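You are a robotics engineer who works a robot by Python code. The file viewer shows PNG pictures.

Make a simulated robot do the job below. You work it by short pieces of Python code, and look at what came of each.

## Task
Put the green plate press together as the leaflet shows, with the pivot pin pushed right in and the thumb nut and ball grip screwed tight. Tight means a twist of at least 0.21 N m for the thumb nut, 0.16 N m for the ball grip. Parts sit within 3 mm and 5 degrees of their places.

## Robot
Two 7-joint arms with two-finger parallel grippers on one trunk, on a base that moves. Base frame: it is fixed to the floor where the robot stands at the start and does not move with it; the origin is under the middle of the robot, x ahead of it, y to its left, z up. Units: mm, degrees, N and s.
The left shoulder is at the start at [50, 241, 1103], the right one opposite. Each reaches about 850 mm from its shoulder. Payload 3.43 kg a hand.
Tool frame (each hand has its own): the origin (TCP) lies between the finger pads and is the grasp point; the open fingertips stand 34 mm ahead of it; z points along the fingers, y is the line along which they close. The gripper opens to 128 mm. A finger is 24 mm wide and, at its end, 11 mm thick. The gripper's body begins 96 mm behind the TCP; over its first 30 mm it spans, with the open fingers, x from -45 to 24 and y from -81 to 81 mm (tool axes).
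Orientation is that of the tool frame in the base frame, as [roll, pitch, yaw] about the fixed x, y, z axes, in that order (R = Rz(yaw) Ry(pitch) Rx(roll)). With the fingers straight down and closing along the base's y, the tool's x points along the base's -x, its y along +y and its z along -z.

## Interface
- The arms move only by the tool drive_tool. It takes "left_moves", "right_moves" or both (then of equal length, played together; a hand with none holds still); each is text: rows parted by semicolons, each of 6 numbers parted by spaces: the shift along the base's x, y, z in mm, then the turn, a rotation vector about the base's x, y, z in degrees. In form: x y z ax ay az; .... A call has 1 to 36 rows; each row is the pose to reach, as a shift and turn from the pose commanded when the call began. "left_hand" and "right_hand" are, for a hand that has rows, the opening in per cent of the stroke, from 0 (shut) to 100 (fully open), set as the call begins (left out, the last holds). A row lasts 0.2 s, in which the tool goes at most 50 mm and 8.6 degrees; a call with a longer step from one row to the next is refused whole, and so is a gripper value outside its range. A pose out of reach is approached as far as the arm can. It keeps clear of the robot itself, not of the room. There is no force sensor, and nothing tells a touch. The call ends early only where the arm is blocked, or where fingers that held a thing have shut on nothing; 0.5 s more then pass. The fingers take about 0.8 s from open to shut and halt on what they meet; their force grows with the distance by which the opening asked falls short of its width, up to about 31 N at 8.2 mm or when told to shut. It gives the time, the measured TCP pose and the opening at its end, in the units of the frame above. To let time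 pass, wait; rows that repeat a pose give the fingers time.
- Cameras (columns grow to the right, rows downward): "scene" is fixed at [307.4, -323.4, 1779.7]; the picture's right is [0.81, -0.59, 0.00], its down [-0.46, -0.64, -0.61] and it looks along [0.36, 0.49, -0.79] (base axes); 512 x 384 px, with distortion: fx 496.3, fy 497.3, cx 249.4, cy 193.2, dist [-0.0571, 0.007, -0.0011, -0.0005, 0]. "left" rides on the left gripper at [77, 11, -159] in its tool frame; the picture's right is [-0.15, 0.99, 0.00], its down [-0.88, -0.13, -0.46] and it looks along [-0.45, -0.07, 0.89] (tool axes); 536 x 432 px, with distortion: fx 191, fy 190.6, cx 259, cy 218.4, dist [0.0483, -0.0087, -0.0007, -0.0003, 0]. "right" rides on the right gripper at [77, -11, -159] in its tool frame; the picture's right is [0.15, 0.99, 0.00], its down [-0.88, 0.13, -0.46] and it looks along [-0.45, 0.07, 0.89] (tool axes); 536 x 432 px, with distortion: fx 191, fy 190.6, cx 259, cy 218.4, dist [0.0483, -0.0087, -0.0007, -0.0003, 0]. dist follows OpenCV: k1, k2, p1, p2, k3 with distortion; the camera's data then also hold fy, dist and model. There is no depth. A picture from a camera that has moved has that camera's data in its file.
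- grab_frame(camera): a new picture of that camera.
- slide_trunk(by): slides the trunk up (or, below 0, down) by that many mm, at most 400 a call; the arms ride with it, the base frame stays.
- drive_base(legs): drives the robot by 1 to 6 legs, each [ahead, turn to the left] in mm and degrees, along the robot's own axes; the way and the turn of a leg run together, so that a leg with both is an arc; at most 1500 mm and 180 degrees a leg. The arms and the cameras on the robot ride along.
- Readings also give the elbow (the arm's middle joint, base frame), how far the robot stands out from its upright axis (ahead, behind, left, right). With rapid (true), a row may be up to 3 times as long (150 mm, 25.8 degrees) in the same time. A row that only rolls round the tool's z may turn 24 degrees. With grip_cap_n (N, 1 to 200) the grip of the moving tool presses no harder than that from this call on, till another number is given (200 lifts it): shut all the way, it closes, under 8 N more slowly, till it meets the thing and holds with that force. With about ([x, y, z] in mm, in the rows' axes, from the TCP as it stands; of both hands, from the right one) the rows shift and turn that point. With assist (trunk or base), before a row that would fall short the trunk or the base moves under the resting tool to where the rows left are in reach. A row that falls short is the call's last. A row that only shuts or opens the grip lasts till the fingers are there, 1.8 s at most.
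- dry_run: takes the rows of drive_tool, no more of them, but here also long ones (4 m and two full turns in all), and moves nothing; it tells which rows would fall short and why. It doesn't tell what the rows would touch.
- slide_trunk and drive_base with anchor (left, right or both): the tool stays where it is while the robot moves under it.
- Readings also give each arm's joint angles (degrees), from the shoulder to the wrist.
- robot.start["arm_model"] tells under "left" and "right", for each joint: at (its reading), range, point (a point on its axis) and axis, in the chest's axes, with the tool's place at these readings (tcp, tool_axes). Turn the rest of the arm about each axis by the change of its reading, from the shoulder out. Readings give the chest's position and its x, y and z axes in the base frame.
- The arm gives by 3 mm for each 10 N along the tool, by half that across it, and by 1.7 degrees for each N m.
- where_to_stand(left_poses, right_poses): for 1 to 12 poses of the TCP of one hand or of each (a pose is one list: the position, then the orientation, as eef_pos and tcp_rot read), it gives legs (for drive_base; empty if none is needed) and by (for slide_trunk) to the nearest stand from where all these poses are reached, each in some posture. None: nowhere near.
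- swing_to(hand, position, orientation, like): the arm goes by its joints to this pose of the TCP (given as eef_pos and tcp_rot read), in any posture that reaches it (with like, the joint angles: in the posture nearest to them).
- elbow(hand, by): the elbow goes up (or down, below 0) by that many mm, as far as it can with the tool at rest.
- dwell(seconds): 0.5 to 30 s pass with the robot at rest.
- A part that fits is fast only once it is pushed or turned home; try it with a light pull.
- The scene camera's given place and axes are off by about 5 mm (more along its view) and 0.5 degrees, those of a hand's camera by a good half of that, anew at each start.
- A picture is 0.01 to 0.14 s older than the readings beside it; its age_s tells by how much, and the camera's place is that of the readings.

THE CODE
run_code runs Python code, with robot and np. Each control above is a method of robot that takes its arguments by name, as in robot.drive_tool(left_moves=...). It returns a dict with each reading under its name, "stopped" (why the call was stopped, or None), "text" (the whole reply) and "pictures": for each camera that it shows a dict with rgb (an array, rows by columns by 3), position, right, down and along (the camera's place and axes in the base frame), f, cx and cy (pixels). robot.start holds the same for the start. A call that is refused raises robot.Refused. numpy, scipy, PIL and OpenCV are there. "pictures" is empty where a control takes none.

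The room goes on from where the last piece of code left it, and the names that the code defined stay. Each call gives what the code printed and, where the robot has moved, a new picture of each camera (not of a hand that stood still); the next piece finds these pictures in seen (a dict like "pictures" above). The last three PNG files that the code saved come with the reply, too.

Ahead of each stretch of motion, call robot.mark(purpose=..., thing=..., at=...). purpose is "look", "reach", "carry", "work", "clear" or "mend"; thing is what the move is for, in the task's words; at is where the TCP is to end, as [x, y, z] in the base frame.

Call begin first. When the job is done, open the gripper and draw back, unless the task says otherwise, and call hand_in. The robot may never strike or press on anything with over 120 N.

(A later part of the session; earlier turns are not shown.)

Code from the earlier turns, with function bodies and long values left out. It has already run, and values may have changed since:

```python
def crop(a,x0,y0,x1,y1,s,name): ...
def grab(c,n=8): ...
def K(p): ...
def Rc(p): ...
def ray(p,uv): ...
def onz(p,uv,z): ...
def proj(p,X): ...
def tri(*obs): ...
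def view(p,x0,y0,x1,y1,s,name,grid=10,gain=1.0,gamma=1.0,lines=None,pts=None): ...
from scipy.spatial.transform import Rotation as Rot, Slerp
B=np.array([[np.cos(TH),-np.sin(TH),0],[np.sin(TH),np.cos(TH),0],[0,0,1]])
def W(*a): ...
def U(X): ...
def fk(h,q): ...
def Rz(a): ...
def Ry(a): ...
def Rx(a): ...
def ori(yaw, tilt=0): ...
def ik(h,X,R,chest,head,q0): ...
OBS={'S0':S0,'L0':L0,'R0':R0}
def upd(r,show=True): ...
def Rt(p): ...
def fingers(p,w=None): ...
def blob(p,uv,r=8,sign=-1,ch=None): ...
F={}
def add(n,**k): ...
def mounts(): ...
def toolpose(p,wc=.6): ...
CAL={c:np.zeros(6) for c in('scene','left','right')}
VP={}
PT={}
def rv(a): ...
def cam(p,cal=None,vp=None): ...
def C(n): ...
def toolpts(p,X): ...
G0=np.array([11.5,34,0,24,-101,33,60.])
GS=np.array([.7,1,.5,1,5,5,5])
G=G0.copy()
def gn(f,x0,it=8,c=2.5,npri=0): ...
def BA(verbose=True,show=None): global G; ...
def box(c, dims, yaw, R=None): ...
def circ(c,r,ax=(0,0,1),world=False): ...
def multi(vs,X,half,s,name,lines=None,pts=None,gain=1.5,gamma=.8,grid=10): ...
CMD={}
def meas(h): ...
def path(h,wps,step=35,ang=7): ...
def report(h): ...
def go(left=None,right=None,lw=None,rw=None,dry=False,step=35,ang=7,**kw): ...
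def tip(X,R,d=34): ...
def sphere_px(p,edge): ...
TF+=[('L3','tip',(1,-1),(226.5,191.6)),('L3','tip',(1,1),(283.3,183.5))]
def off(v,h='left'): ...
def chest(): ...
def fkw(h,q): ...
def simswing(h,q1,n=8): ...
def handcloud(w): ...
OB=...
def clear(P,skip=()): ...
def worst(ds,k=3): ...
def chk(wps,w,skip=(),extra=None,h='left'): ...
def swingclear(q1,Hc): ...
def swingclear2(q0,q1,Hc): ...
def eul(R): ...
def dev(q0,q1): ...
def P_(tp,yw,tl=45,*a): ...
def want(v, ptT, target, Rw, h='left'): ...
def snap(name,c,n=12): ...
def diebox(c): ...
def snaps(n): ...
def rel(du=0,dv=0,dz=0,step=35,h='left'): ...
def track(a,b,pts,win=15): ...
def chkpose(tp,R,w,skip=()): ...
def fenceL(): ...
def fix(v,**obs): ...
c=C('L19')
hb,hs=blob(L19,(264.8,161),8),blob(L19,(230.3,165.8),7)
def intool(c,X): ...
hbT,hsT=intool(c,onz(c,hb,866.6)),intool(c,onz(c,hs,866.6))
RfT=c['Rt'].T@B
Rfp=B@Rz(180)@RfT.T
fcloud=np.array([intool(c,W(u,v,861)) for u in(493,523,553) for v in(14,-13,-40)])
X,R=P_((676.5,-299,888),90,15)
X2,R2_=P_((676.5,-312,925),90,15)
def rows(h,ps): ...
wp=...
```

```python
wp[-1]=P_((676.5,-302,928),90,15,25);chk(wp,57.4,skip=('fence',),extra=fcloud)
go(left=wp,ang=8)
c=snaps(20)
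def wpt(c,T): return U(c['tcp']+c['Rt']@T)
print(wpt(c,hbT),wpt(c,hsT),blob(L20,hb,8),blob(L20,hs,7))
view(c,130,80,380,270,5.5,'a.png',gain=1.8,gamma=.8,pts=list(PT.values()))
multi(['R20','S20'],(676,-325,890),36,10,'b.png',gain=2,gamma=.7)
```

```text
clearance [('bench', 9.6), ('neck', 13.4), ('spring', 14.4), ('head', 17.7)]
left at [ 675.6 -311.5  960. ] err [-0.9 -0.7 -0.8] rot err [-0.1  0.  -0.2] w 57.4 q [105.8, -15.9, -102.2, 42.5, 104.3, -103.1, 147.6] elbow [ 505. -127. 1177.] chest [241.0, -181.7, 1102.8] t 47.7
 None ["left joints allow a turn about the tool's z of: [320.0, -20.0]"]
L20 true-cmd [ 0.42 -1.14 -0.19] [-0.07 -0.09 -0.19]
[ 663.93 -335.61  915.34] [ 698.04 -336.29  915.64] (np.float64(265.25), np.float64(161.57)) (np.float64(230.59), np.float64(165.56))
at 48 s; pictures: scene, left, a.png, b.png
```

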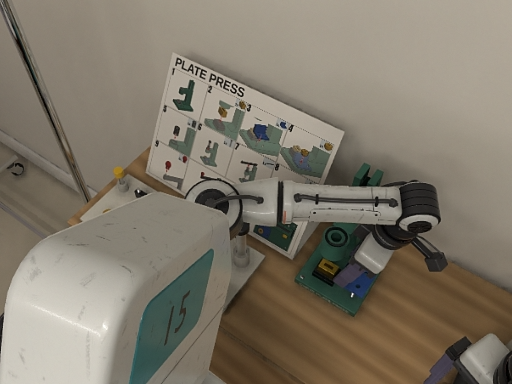

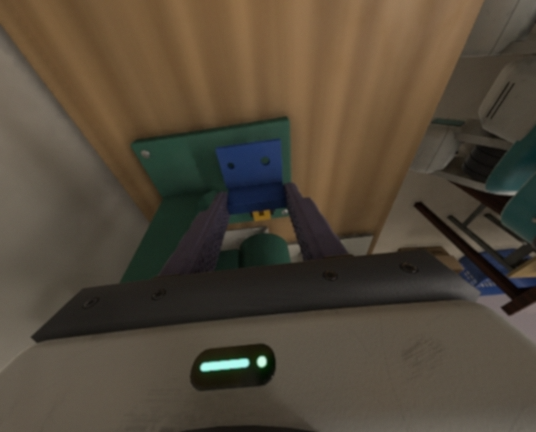

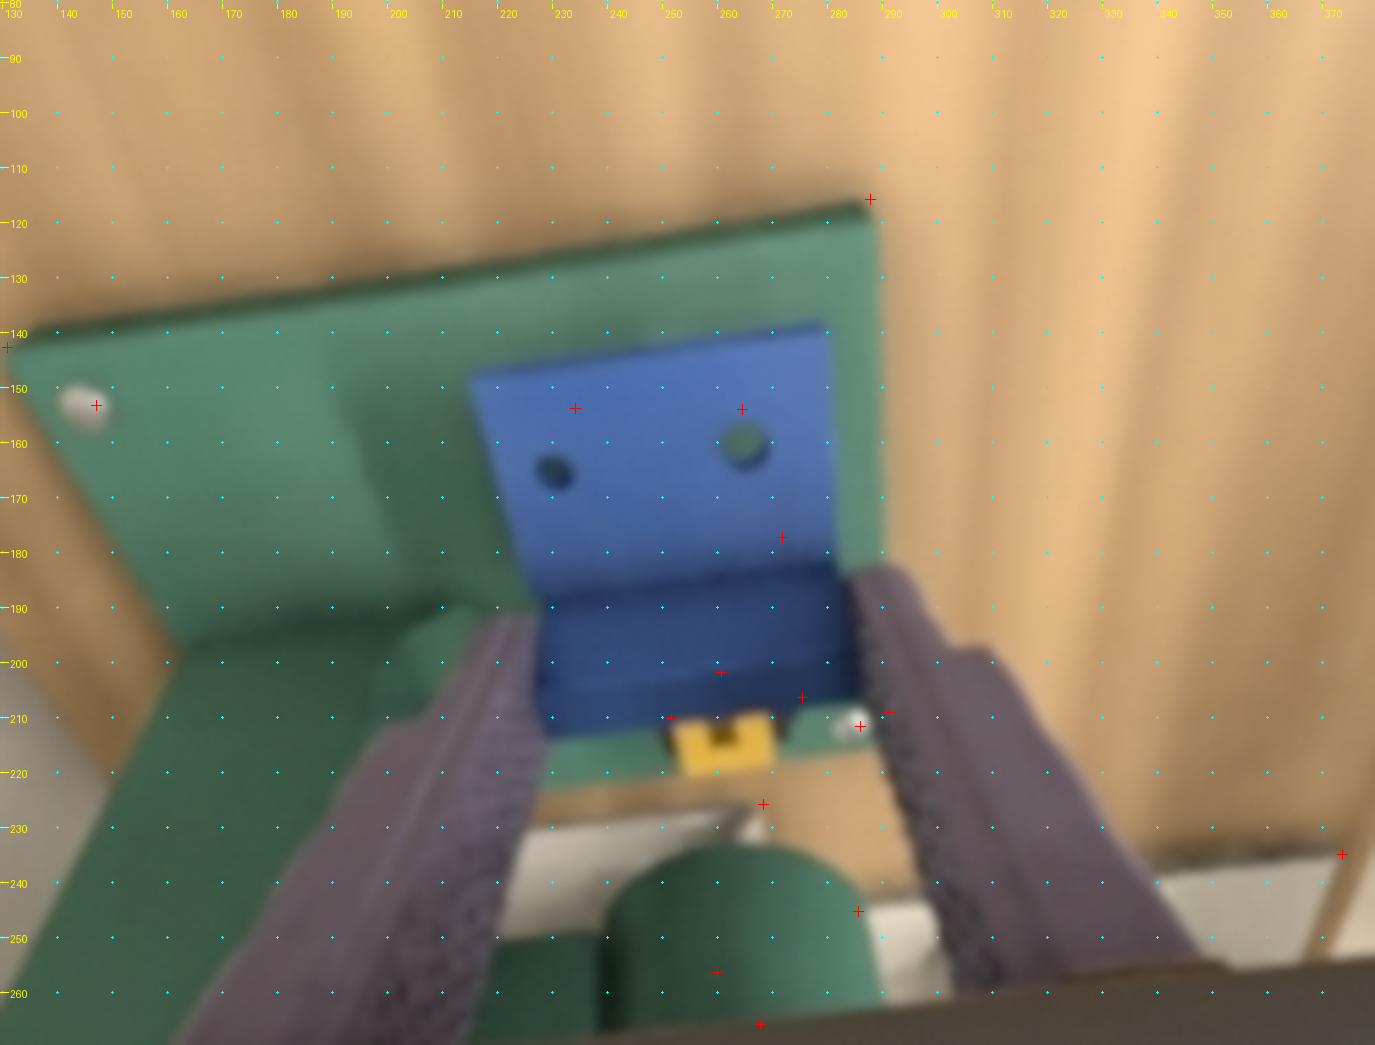

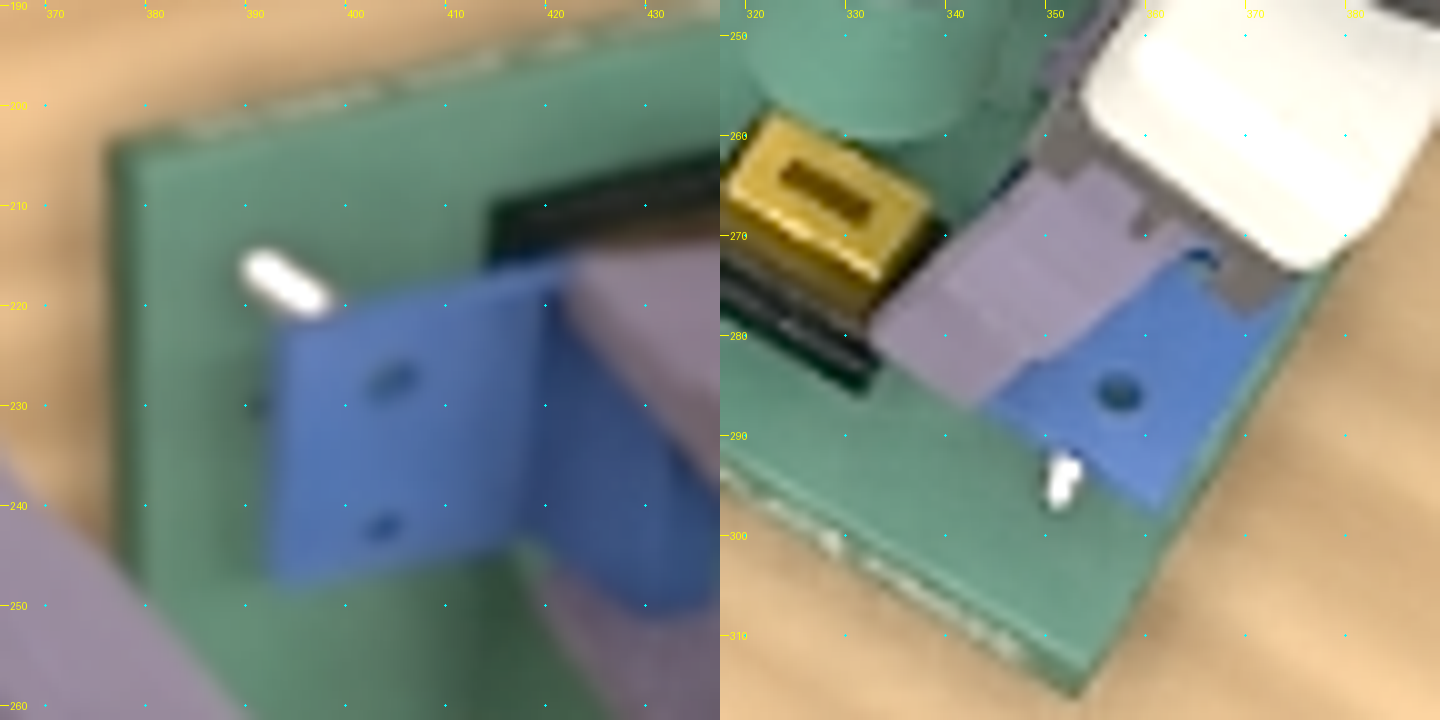

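```python
import inspect
add('screwBR',L20=(145,153.6));add('screwFL',L20=(284.6,211.4));add('baseFRb',L20=(286.8,115.5));add('trayFR',L20=(373.3,234.8))
add('fbig',L18=(265.3,161));add('fsmall',L18=(230.9,166))
add('h20b',L20=(264.8,160.8),R20=(404.7,227.7),S0=(357.5,285.8));add('h20s',L20=(230.3,165.4),R20=(403.8,242.2))
tr=track(R3,R20,[F['baseFRb']['R3'],F['nestbFR']['R3'],(394,218)],9);print(tr)
for n in('baseFRb','nestbFR','ring','screwFL','doweltop'): add(n,R20=tuple(np.array(F[n]['R3'])+tr[0]))
VS=[.6,.6,.6,.07,.07,.07]
def BA(verbose=True,show=None):
    global G
    mounts()
    for p in OBS.values():
        if p['cam']!='scene': p['_tp']=toolpose(p)
    names=[n for n in F if len(F[n])>1];views=sorted({v for n in names for v in F[n]}|{t[0] for t in TF});hv=[v for v in views if OBS[v]['cam']!='scene']
    X0=[PT[n] if n in PT else tri(*[(C(v),uv) for v,uv in F[n].items()])[0] for n in names]
    x0=np.r_[CAL['scene'],CAL['left'],CAL['right'],G,np.ravel([VP.get(v,np.zeros(6)) for v in hv]),np.ravel(X0)]
    byv={v:[(i,F[n][v]) for i,n in enumerate(names) if v in F[n]] for v in views}
    def unp(x): return dict(scene=x[:6],left=x[6:12],right=x[12:18]),x[18:25],dict(zip(hv,x[25:25+6*len(hv)].reshape(-1,6))),x[25+6*len(hv):].reshape(-1,3)
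    def f(x,rep=False):
        cal,g,vp,X=unp(x);r=[];cs={v:cam(OBS[v],cal,vp.get(v)) for v in views}
        for v in views:
            if not byv[v]: continue
            e=proj(cs[v],X[[i for i,_ in byv[v]]])-np.array([uv for _,uv in byv[v]]);r.append(e.ravel()/.35)
            if rep: print(v,'rms %.2f'%np.sqrt((e**2).mean()),[(names[i],e[k].round(1).tolist()) for k,(i,_) in enumerate(byv[v]) if abs(e[k]).max()>.7],vp[v][:3] if v in vp else '')
        for v,k,a,uv in TF:
            Xt=(a[0]*g[0],a[1]*(OBS[v]['w']/2+g[2]),g[1]) if k=='tip' else (g[3],[-g[6],-g[5],g[5],g[6]][a],g[4])
            e=proj(cs[v],toolpts(cs[v],Xt))[0]-uv;r.append(e/.5)
        r+=[cal['scene']/[6,6,9,.5,.5,.5],cal['left']/[4,3,7,.3,.3,.3],cal['right']/[4,3,7,.3,.3,.3],(g-G0)/GS]+[vp[v]/VS for v in hv]
        return np.concatenate(r)
    s=gn(f,x0,it=5)
    cal,g,vp,X=unp(s.x);CAL.update(cal);VP.update(vp);PT.update(dict(zip(names,X)));G=g
    sd=np.sqrt(np.diag(np.linalg.inv(s.jac.T@s.jac)));sc_,_,_,sX=unp(sd)
    if verbose: f(s.x,True)
    for c in cal: print(c,cal[c],sc_[c])
    print(g)
    for n,x,e in zip(names,X,sX):
        if show is None or any(n.startswith(k) for k in show): print(n,U(x).round(1),e.round(1))
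BA(show=['h20','stud','dowel','fbig','fsmall','hole','nest'])
c=C('L20');print(wpt(c,hbT),wpt(c,hsT));off('L20')
```

```text
[[-0.1  -0.16]
 [-0.26 -0.27]
 [-0.05 -0.04]]
L0 rms 0.28 [('fc2', [-0.2, 0.9])] [0.21 0.16 0.16]
L1 rms 0.21 [] [0.76 0.1  0.38]
L10 rms 0.13 [] [0.16 0.01 0.01]
L11 rms 0.29 [('nestbFL', [0.5, 0.7])] [-0.   -0.74  0.2 ]
L17 rms 0.14 [] [-0.9  -0.39  0.07]
L18 rms 0.04 [] [ 0.31  0.07 -0.01]
L2 rms 0.22 [('screwFL', [-0.0, 0.8])] [-0.26  0.47  0.39]
L20 rms 0.14 [] [-0.6  -0.32 -0.28]
L3 rms 0.08 [] [ 0.09 -0.4  -0.31]
L6 rms 0.10 [] [ 0.05  0.1  -0.13]
L7 rms 0.37 [('nestbFR', [-0.0, -1.0])] [-0.04  0.54 -0.5 ]
L8 rms 0.29 [('baseFRb', [-0.2, -1.3])] [-0.47 -0.06  0.13]
L9 rms 0.20 [] [-0.42 -0.44 -0.11]
R0 rms 0.26 [('trayBR', [0.8, -0.1])] [ 0.14  0.03 -0.34]
R1 rms 0.26 [('leafBR', [0.8, -0.3])] [ 0.18 -0.1   0.21]
R2 rms 0.26 [] [ 0.14  0.26 -0.16]
R20 rms 0.13 [] [ 0.11  0.32 -0.02]
R3 rms 0.24 [('nestbFL', [-0.8, -0.2])] [0.46 0.34 0.3 ]
S0 rms 0.19 [] 
scene [-0.99 -1.59  0.84 -0.09  0.21 -0.09] [2.68 1.94 1.72 0.14 0.13 0.07]
left [-4.44  0.7   6.15 -0.46  0.25 -0.14] [0.38 0.23 0.57 0.07 0.06 0.06]
right [ 2.48 -2.1   0.59 -0.21 -0.06 -0.04] [0.43 0.21 0.61 0.07 0.05 0.06]
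[  11.54   32.43    0.77   23.46 -105.51   29.11   53.12]
fbig [537.1  -3.8 866.6] [0.4 0.4 0.7]
fsmall [503.2  -3.8 866.4] [0.3 0.4 0.7]
studtop [ 663.4 -330.9  887.9] [0.6 0.4 0.7]
doweltop [ 697.6 -331.4  876.8] [0.5 0.4 0.6]
hole [ 676.  -264.9 1009.7] [0.4 0.4 0.6]
nest [ 676.4 -265.3  886.3] [0.5 0.4 0.6]
nestbFL [ 656.8 -241.1  869.8] [0.5 0.4 0.6]
nestbFR [ 657.9 -290.2  868.9] [0.5 0.4 0.6]
nestbBL [ 692.7 -240.3  870.3] [2.1 0.9 1.7]
h20b [ 662.7 -335.6  913.9] [0.5 0.6 1.1]
h20s [ 696.8 -336.3  914.3] [0.5 1.  1.6]
[ 663.1  -335.6   915.14] [ 697.2  -336.29  915.43]
L20 true-cmd [-0.39 -1.14 -0.39] [-0.07 -0.07 -0.19]
at 48 s; pictures: none, as the robot has not moved
```

```python
Rfp=ori(90.3,15)
go(left=[want('L20',hbT,(663.4,-331,895.5),Rfp)+(8,)])
c=snaps(21);print(wpt(c,hbT),wpt(c,hsT))
view(c,125,100,305,230,8,'a.png',gain=1.8,gamma=.8,pts=list(PT.values()))
multi(['R21','S21'],(676,-325,890),30,12,'b.png',gain=2,gamma=.7,pts=[W(663.3,-331,z) for z in(888,895)]+[W(697.6,-331.3,895)])
```

```text
left at [ 676.6 -305.7  941.7] err [-0.1  0.5  0.5] rot err [ 0.03 -0.16 -0.12] w 57.4 q [104.0, -14.2, -102.7, 45.2, 103.3, -101.4, 149.2] elbow [ 509. -118. 1169.] chest [241.1, -181.8, 1102.8] t 48.7
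 None ["left joints allow a turn about the tool's z of: [320.0, -20.0]"]
L21 true-cmd [0.91 0.7  0.56] [ 0.03 -0.11 -0.16]
[ 664.75 -329.09  896.4 ] [ 698.86 -329.46  896.67]
at 49 s; pictures: scene, left, a.png, b.png
```

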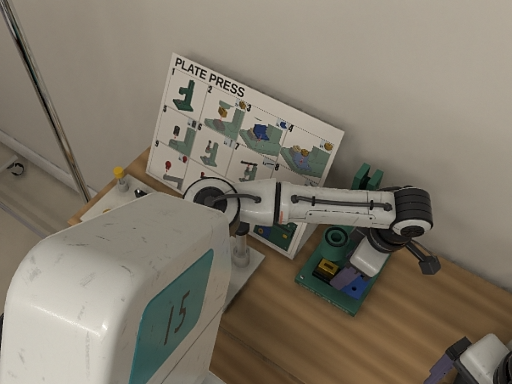

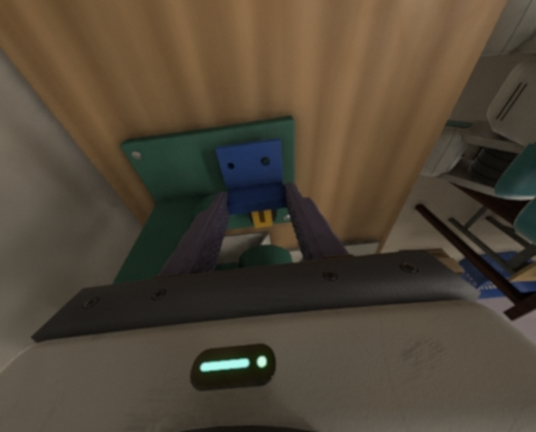

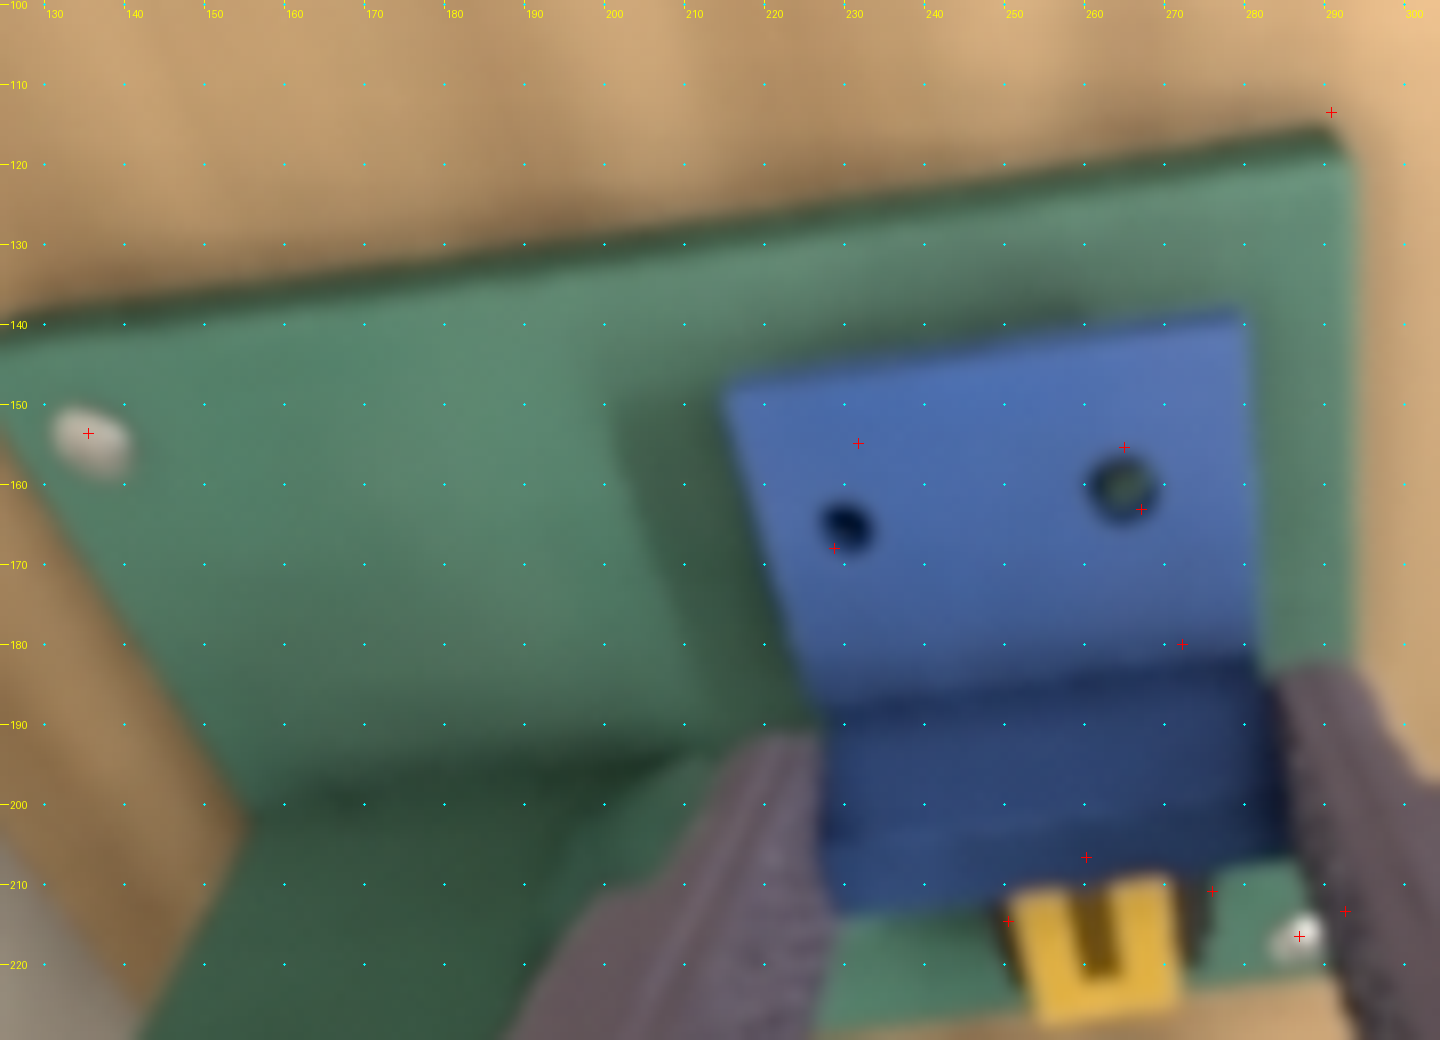

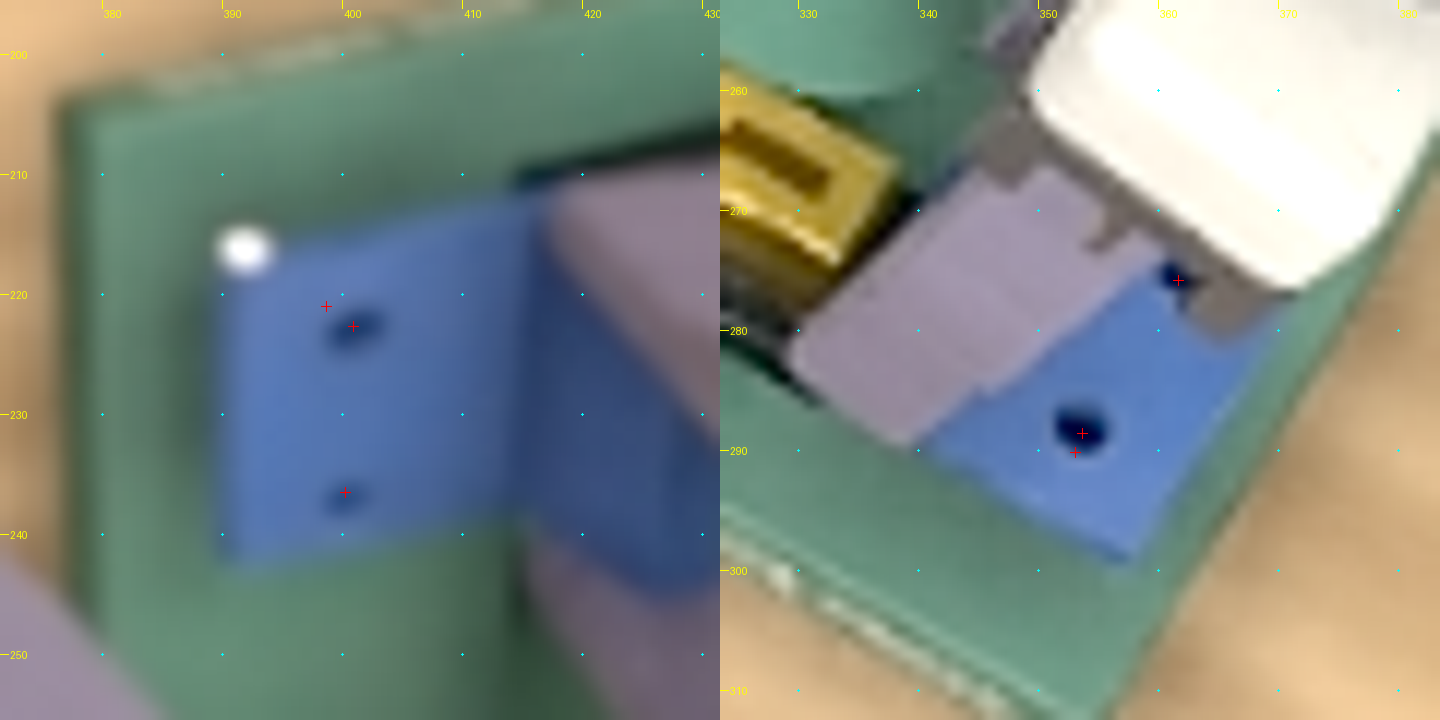

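```python
c=fix('L21',baseFRb=(290.6,114.7),screwBR=(136,154.7),screwFL=(286.4,217));print(wpt(c,hbT),wpt(c,hsT))
X,R=CMD['left']
go(left=[(X+W(-.7,-.8,-1.5),R),(X+W(-.7,-.8,-11),R,3.5)])
c=snaps(22);print(wpt(c,hbT),wpt(c,hsT))
view(c,195,100,305,200,9,'a.png',gain=1.8,gamma=.8,pts=[PT['studtop'],PT['doweltop']])
multi(['R22','S22'],(676,-325,885),26,12,'b.png',gain=2,gamma=.7,pts=[W(697.6,-331.3,884.5)])
```

```text
L21 fix [-0.34 -1.    0.17] [-0.    0.01  0.  ] res [-0.  -0.  -0.2 -0.1  0.3 -0. ]
[ 664.4  -330.1   896.57] [ 698.52 -330.48  896.84]
left at [ 675.9 -305.4  929.1] err [-0.   1.5 -1.1] rot err [ 0.03 -0.16 -0.12] w 57.4 q [103.0, -14.0, -103.0, 46.0, 102.7, -100.4, 149.9] elbow [ 513. -117. 1166.] chest [241.1, -181.8, 1102.8] t 49.7
 None ["left joints allow a turn about the tool's z of: [320.0, -20.0]"]
L22 true-cmd [ 1.25  0.92 -0.4 ] [-0.04 -0.13 -0.18]
[ 664.4  -329.72  884.47] [ 698.51 -330.11  884.75]
at 50 s; pictures: scene, left, a.png, b.png
```

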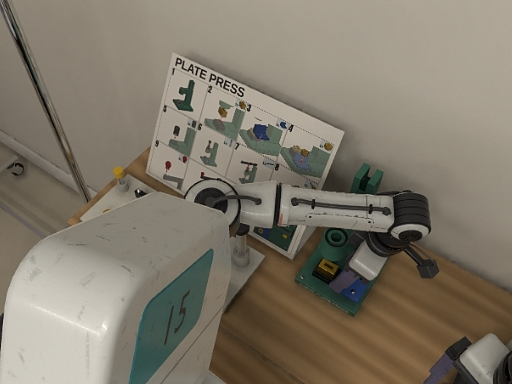

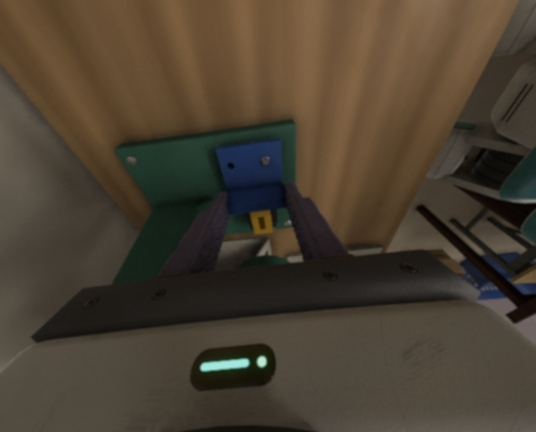

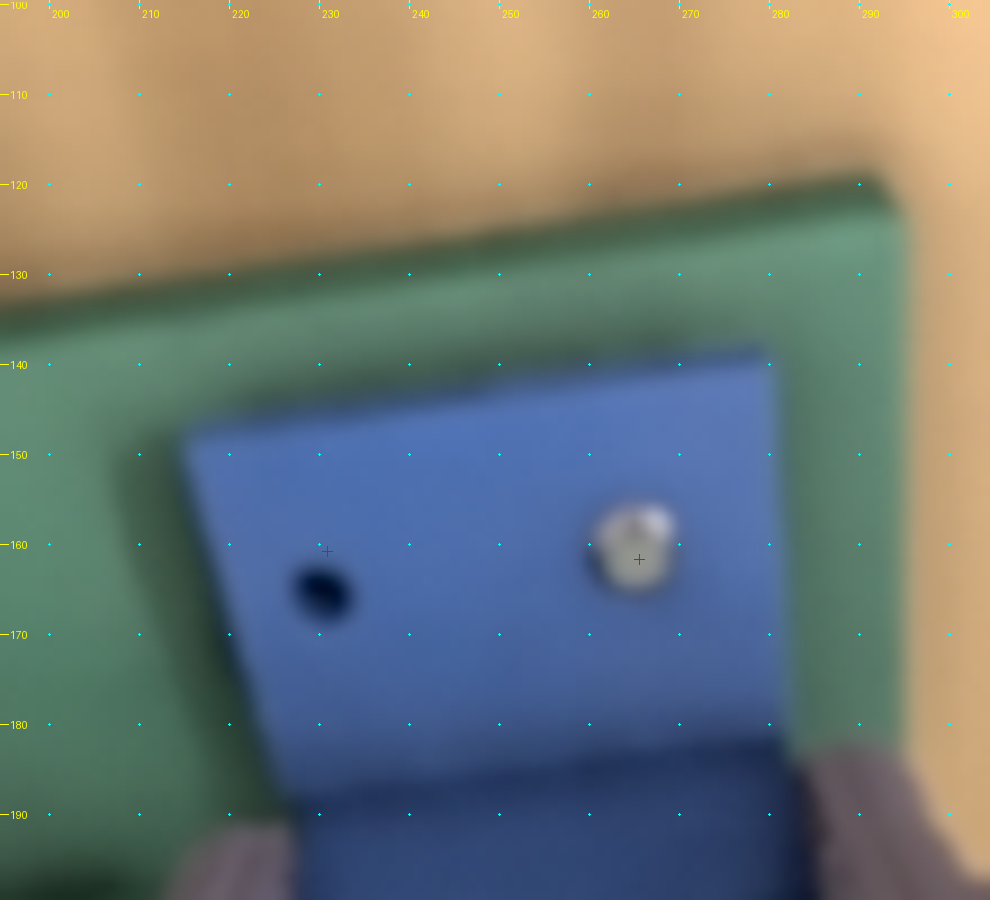

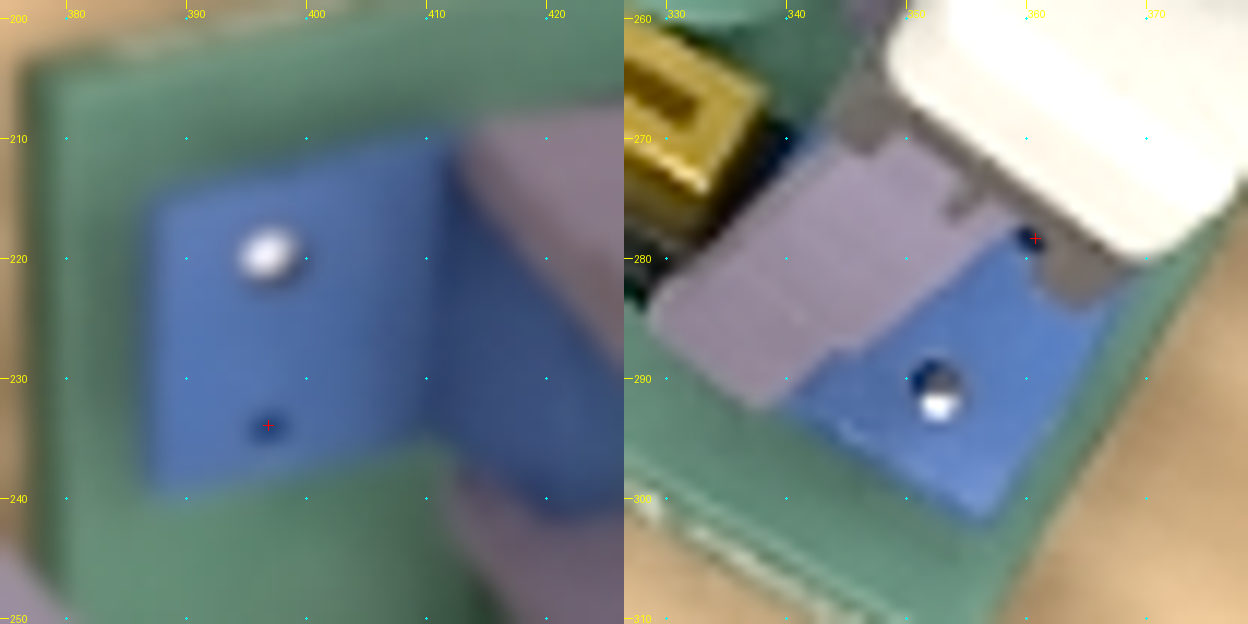

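```python
X,R=CMD['left']
go(left=[(X+W(-.5,-.7,-1.5),R),(X+W(-.5,-.7,-14),R,3.2)])
c=snaps(23);print(wpt(c,hbT),wpt(c,hsT))
view(c,195,100,305,200,9,'a.png',gain=1.8,gamma=.8,pts=[PT['studtop'],PT['doweltop']])
multi(['R23','S23'],(676,-325,880),26,12,'b.png',gain=2,gamma=.7)
multi(['L0','L2','S0','R0'],(526.5,208.6,870),14,18,'c.png',gain=1.5,gamma=.9,lines=circ(U(PT['nut']),14));print(U(PT['nut']))
```

```text
left at [ 674.7 -307.1  919.6] err [-0.8  0.5  3.4] rot err [ 0.03 -0.07 -0.09] w 57.4 q [101.8, -14.0, -103.2, 46.3, 102.0, -99.6, 150.3] elbow [ 509. -116. 1159.] chest [240.7, -182.0, 1102.9] t 50.9
 None ["left joints allow a turn about the tool's z of: [320.0, -20.0]"]
L23 true-cmd [ 1.04 -0.11  3.55] [-0.04 -0.07 -0.12]
[ 663.67 -331.46  874.43] [ 697.78 -331.81  874.68]
[526.82 209.25 875.87]
at 51 s; pictures: scene, left, a.png, b.png, c.png
```

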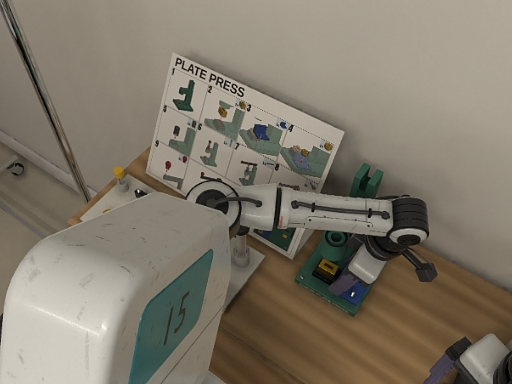

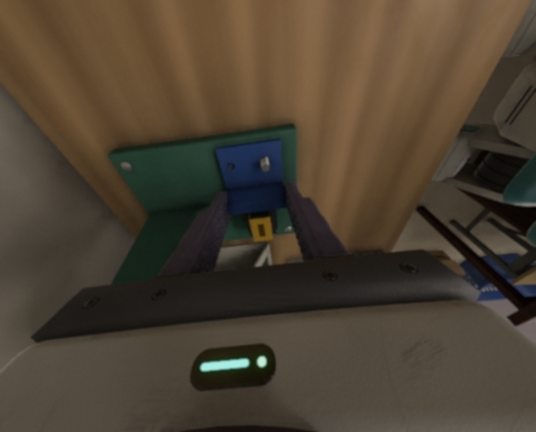

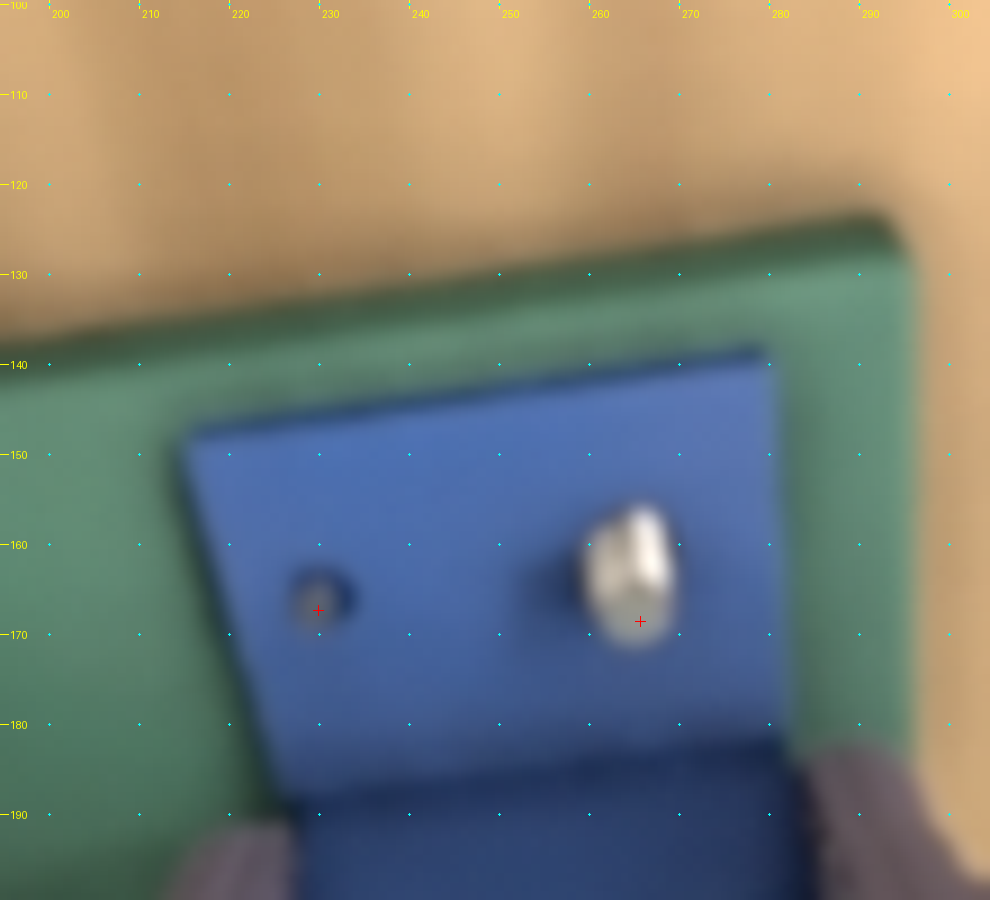

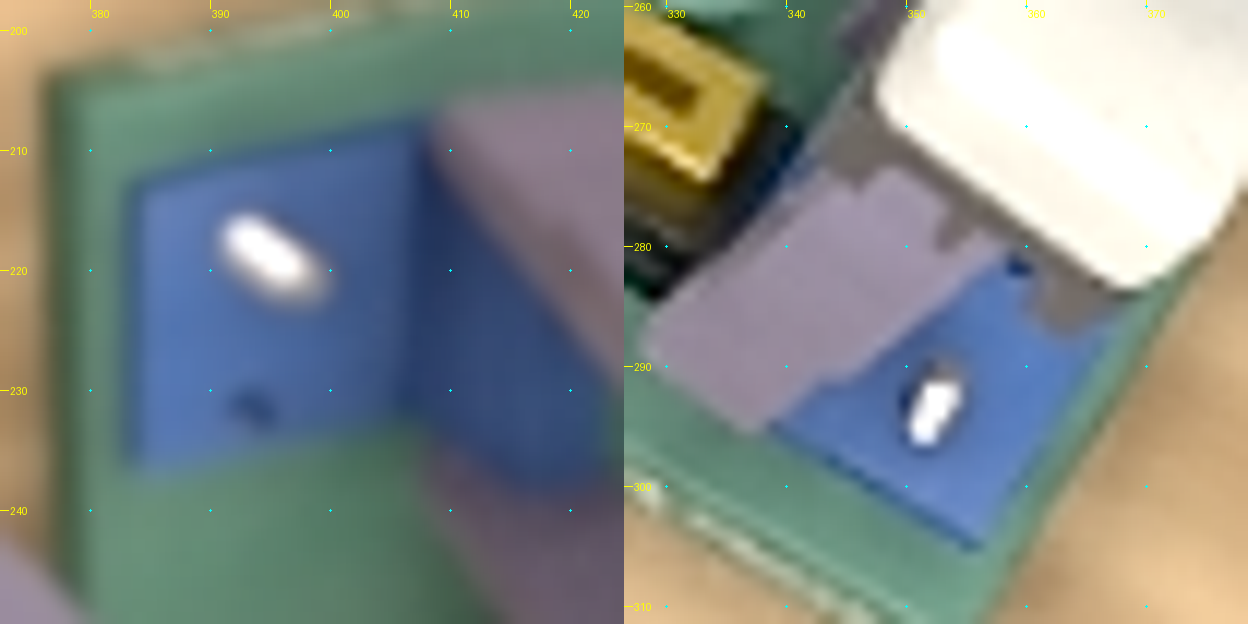

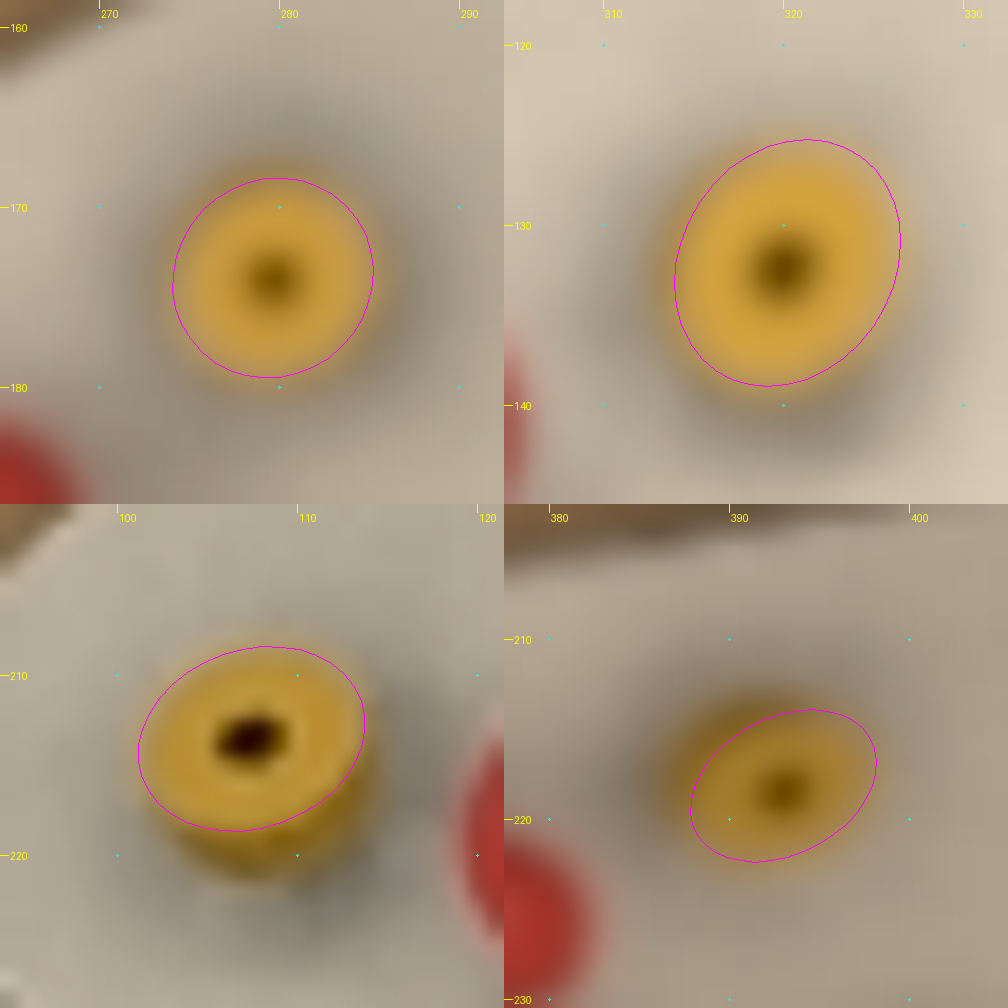

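```python
c=C('L21');print('wall foot',U(onz(c,(228,188.5),896.5)),U(onz(c,(281,181.5),896.5)),U(onz(c,(264.8,160.8),896.5)))
OB.pop('fence');OB['fwall']=('b',(648,-305,860),(706,-294,904));OB['die']=('b',(657,-290,860),(695,-240,903))
robot.mark(purpose='clear',thing='blue fence',at=P_((672,-312,930),90,15)[0].round(1).tolist())
go(left=[rel(0,0,3.5),rel(0,0,3.5)],lw=69)
Rnut=ori(-45,0);nutT=np.array([6,0,24.5])   # nut top centre in the tool
nut=U(PT['nut'])
def at(ptT,target,R,*a): return (W(target)-R@np.array(ptT,float),R)+a
wp=[P_((674,-310,925),90,15,25),P_((600,-325,955),55,8),P_((515,-200,965),10,0),P_((505,-20,965),-25,0),at(nutT,nut+[0,-30,75],Rnut),at(nutT,nut+[0,0,35],Rnut,25)]
chk(wp[:2],69,skip=('fwall','die'));chk(wp,69,skip=('fwall','die','base'))
r=go(left=wp,dry=True,step=40,ang=8)
if 'every row' in r['text']:
    go(left=wp[:1])
    robot.mark(purpose='reach',thing='thumb nut',at=at(nutT,nut,Rnut)[0].round(1).tolist())
    go(left=wp[1:],lw=44,step=40,ang=8)
    c=snaps(24)
    multi(['L24'],nut,45,12,'a.png',lines=circ(nut,14)+circ(nut-[0,0,14],14),gain=1.3)
    multi(['R24','S24'],(676,-315,880),36,10,'b.png',gain=2,gamma=.7)
```

```text
wall foot [ 706.65 -305.07  896.5 ] [ 649.6  -304.92  896.5 ] [ 664.01 -330.53  896.5 ]
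left at [ 676.3 -306.4  919.3] err [ 0.8  1.2 -0.4] rot err [-0.07 -0.07 -0.19] w 69.1 q [101.8, -14.1, -103.1, 46.2, 102.0, -99.8, 150.3] elbow [ 509. -116. 1159.] chest [241.0, -181.8, 1102.7] t 51.8
 None ["left joints allow a turn about the tool's z of: [320.0, -20.0]"]
clearance [('neck', 19.0), ('base', 24.3), ('col', 25.4), ('head', 25.6)]
clearance [('ball', 8.2), ('neck', 19.0), ('pin', 24.1), ('col', 25.4)]
25 rows: every row is in reach
left at [ 673.6 -318.2  958.8] err [-0.4  0.6  1. ] rot err [-0.    0.1   0.03] w 69.1 q [103.5, -17.0, -97.6, 40.5, 99.2, -105.2, 147.7] elbow [ 503. -133. 1167.] chest [241.1, -181.8, 1103.0] t 53.0
 None ["left joints allow a turn about the tool's z of: [320.0, -20.0]"]
left at [529.8 203.6 935. ] err [-1.3 -1.4 -0.4] rot err [-0.   0.   0.3] w 44.4 q [86.9, 90.6, -74.2, 110.3, 94.5, -101.9, -22.6] elbow [ 253.  299. 1110.] chest [241.0, -181.9, 1103.1] t 58.1
 None ["left joints allow a turn about the tool's z of: [150.0, -190.0]"]
L24 true-cmd [-0.48 -1.03  0.3 ] [-0.05 -0.03  0.27]
at 58 s; pictures: scene, left, a.png, b.png
```

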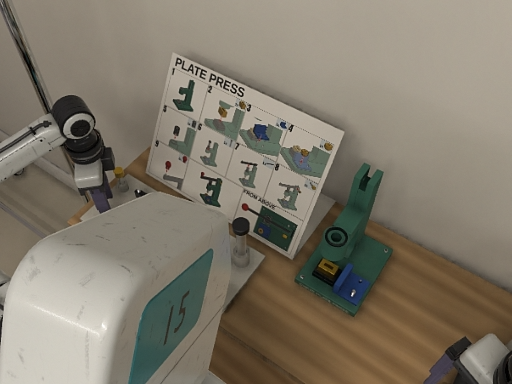

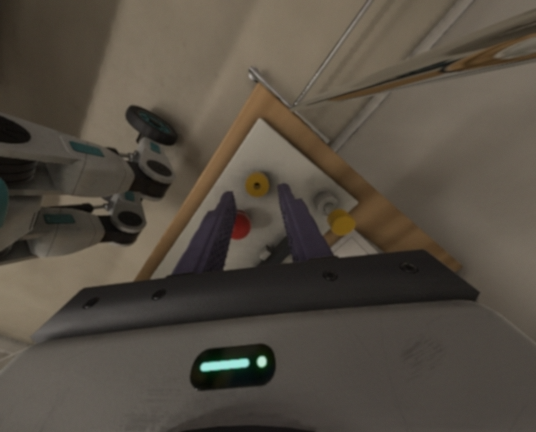

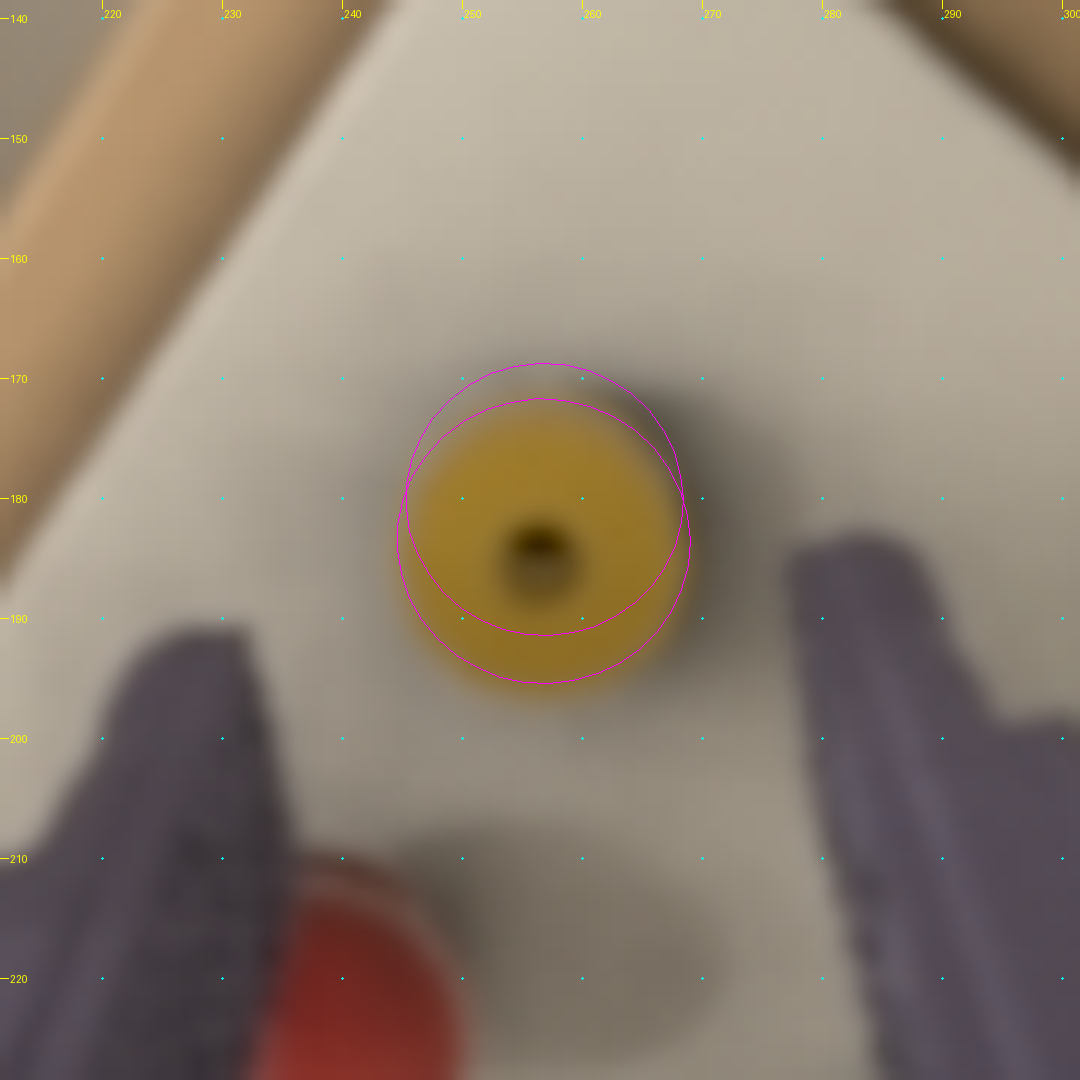

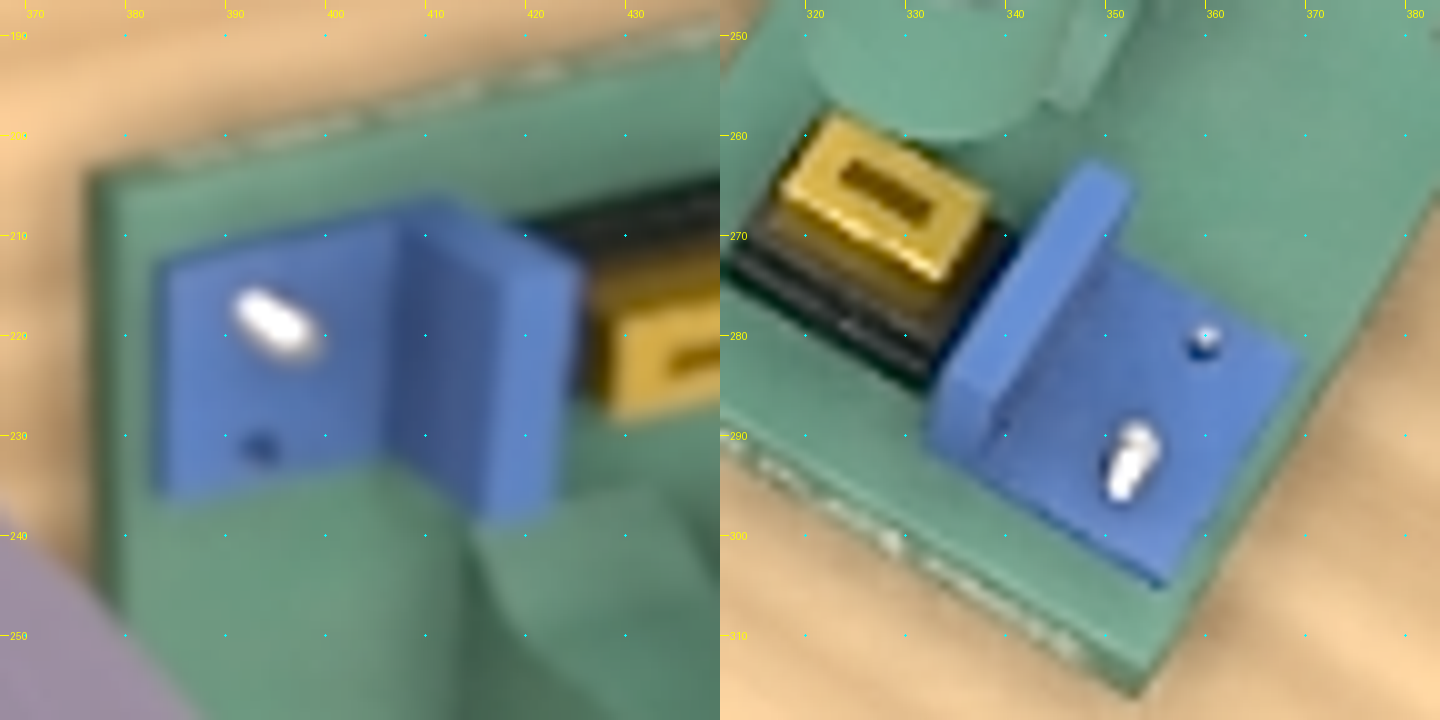

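```python
view(C('L24'),230,100,380,250,8,'a.png',gain=1.5,pts=list(PT.values()))
view(C('L5'),215,0,330,60,8,'b.png',gain=1.8,lines=circ(nut,14)+circ(nut+[0,0,3],14))
view(C('L9'),0,0,536,300,2.5,'c.png',gain=1.5,grid=50)
```

```text
at 58 s; pictures: a.png, b.png, c.png
```

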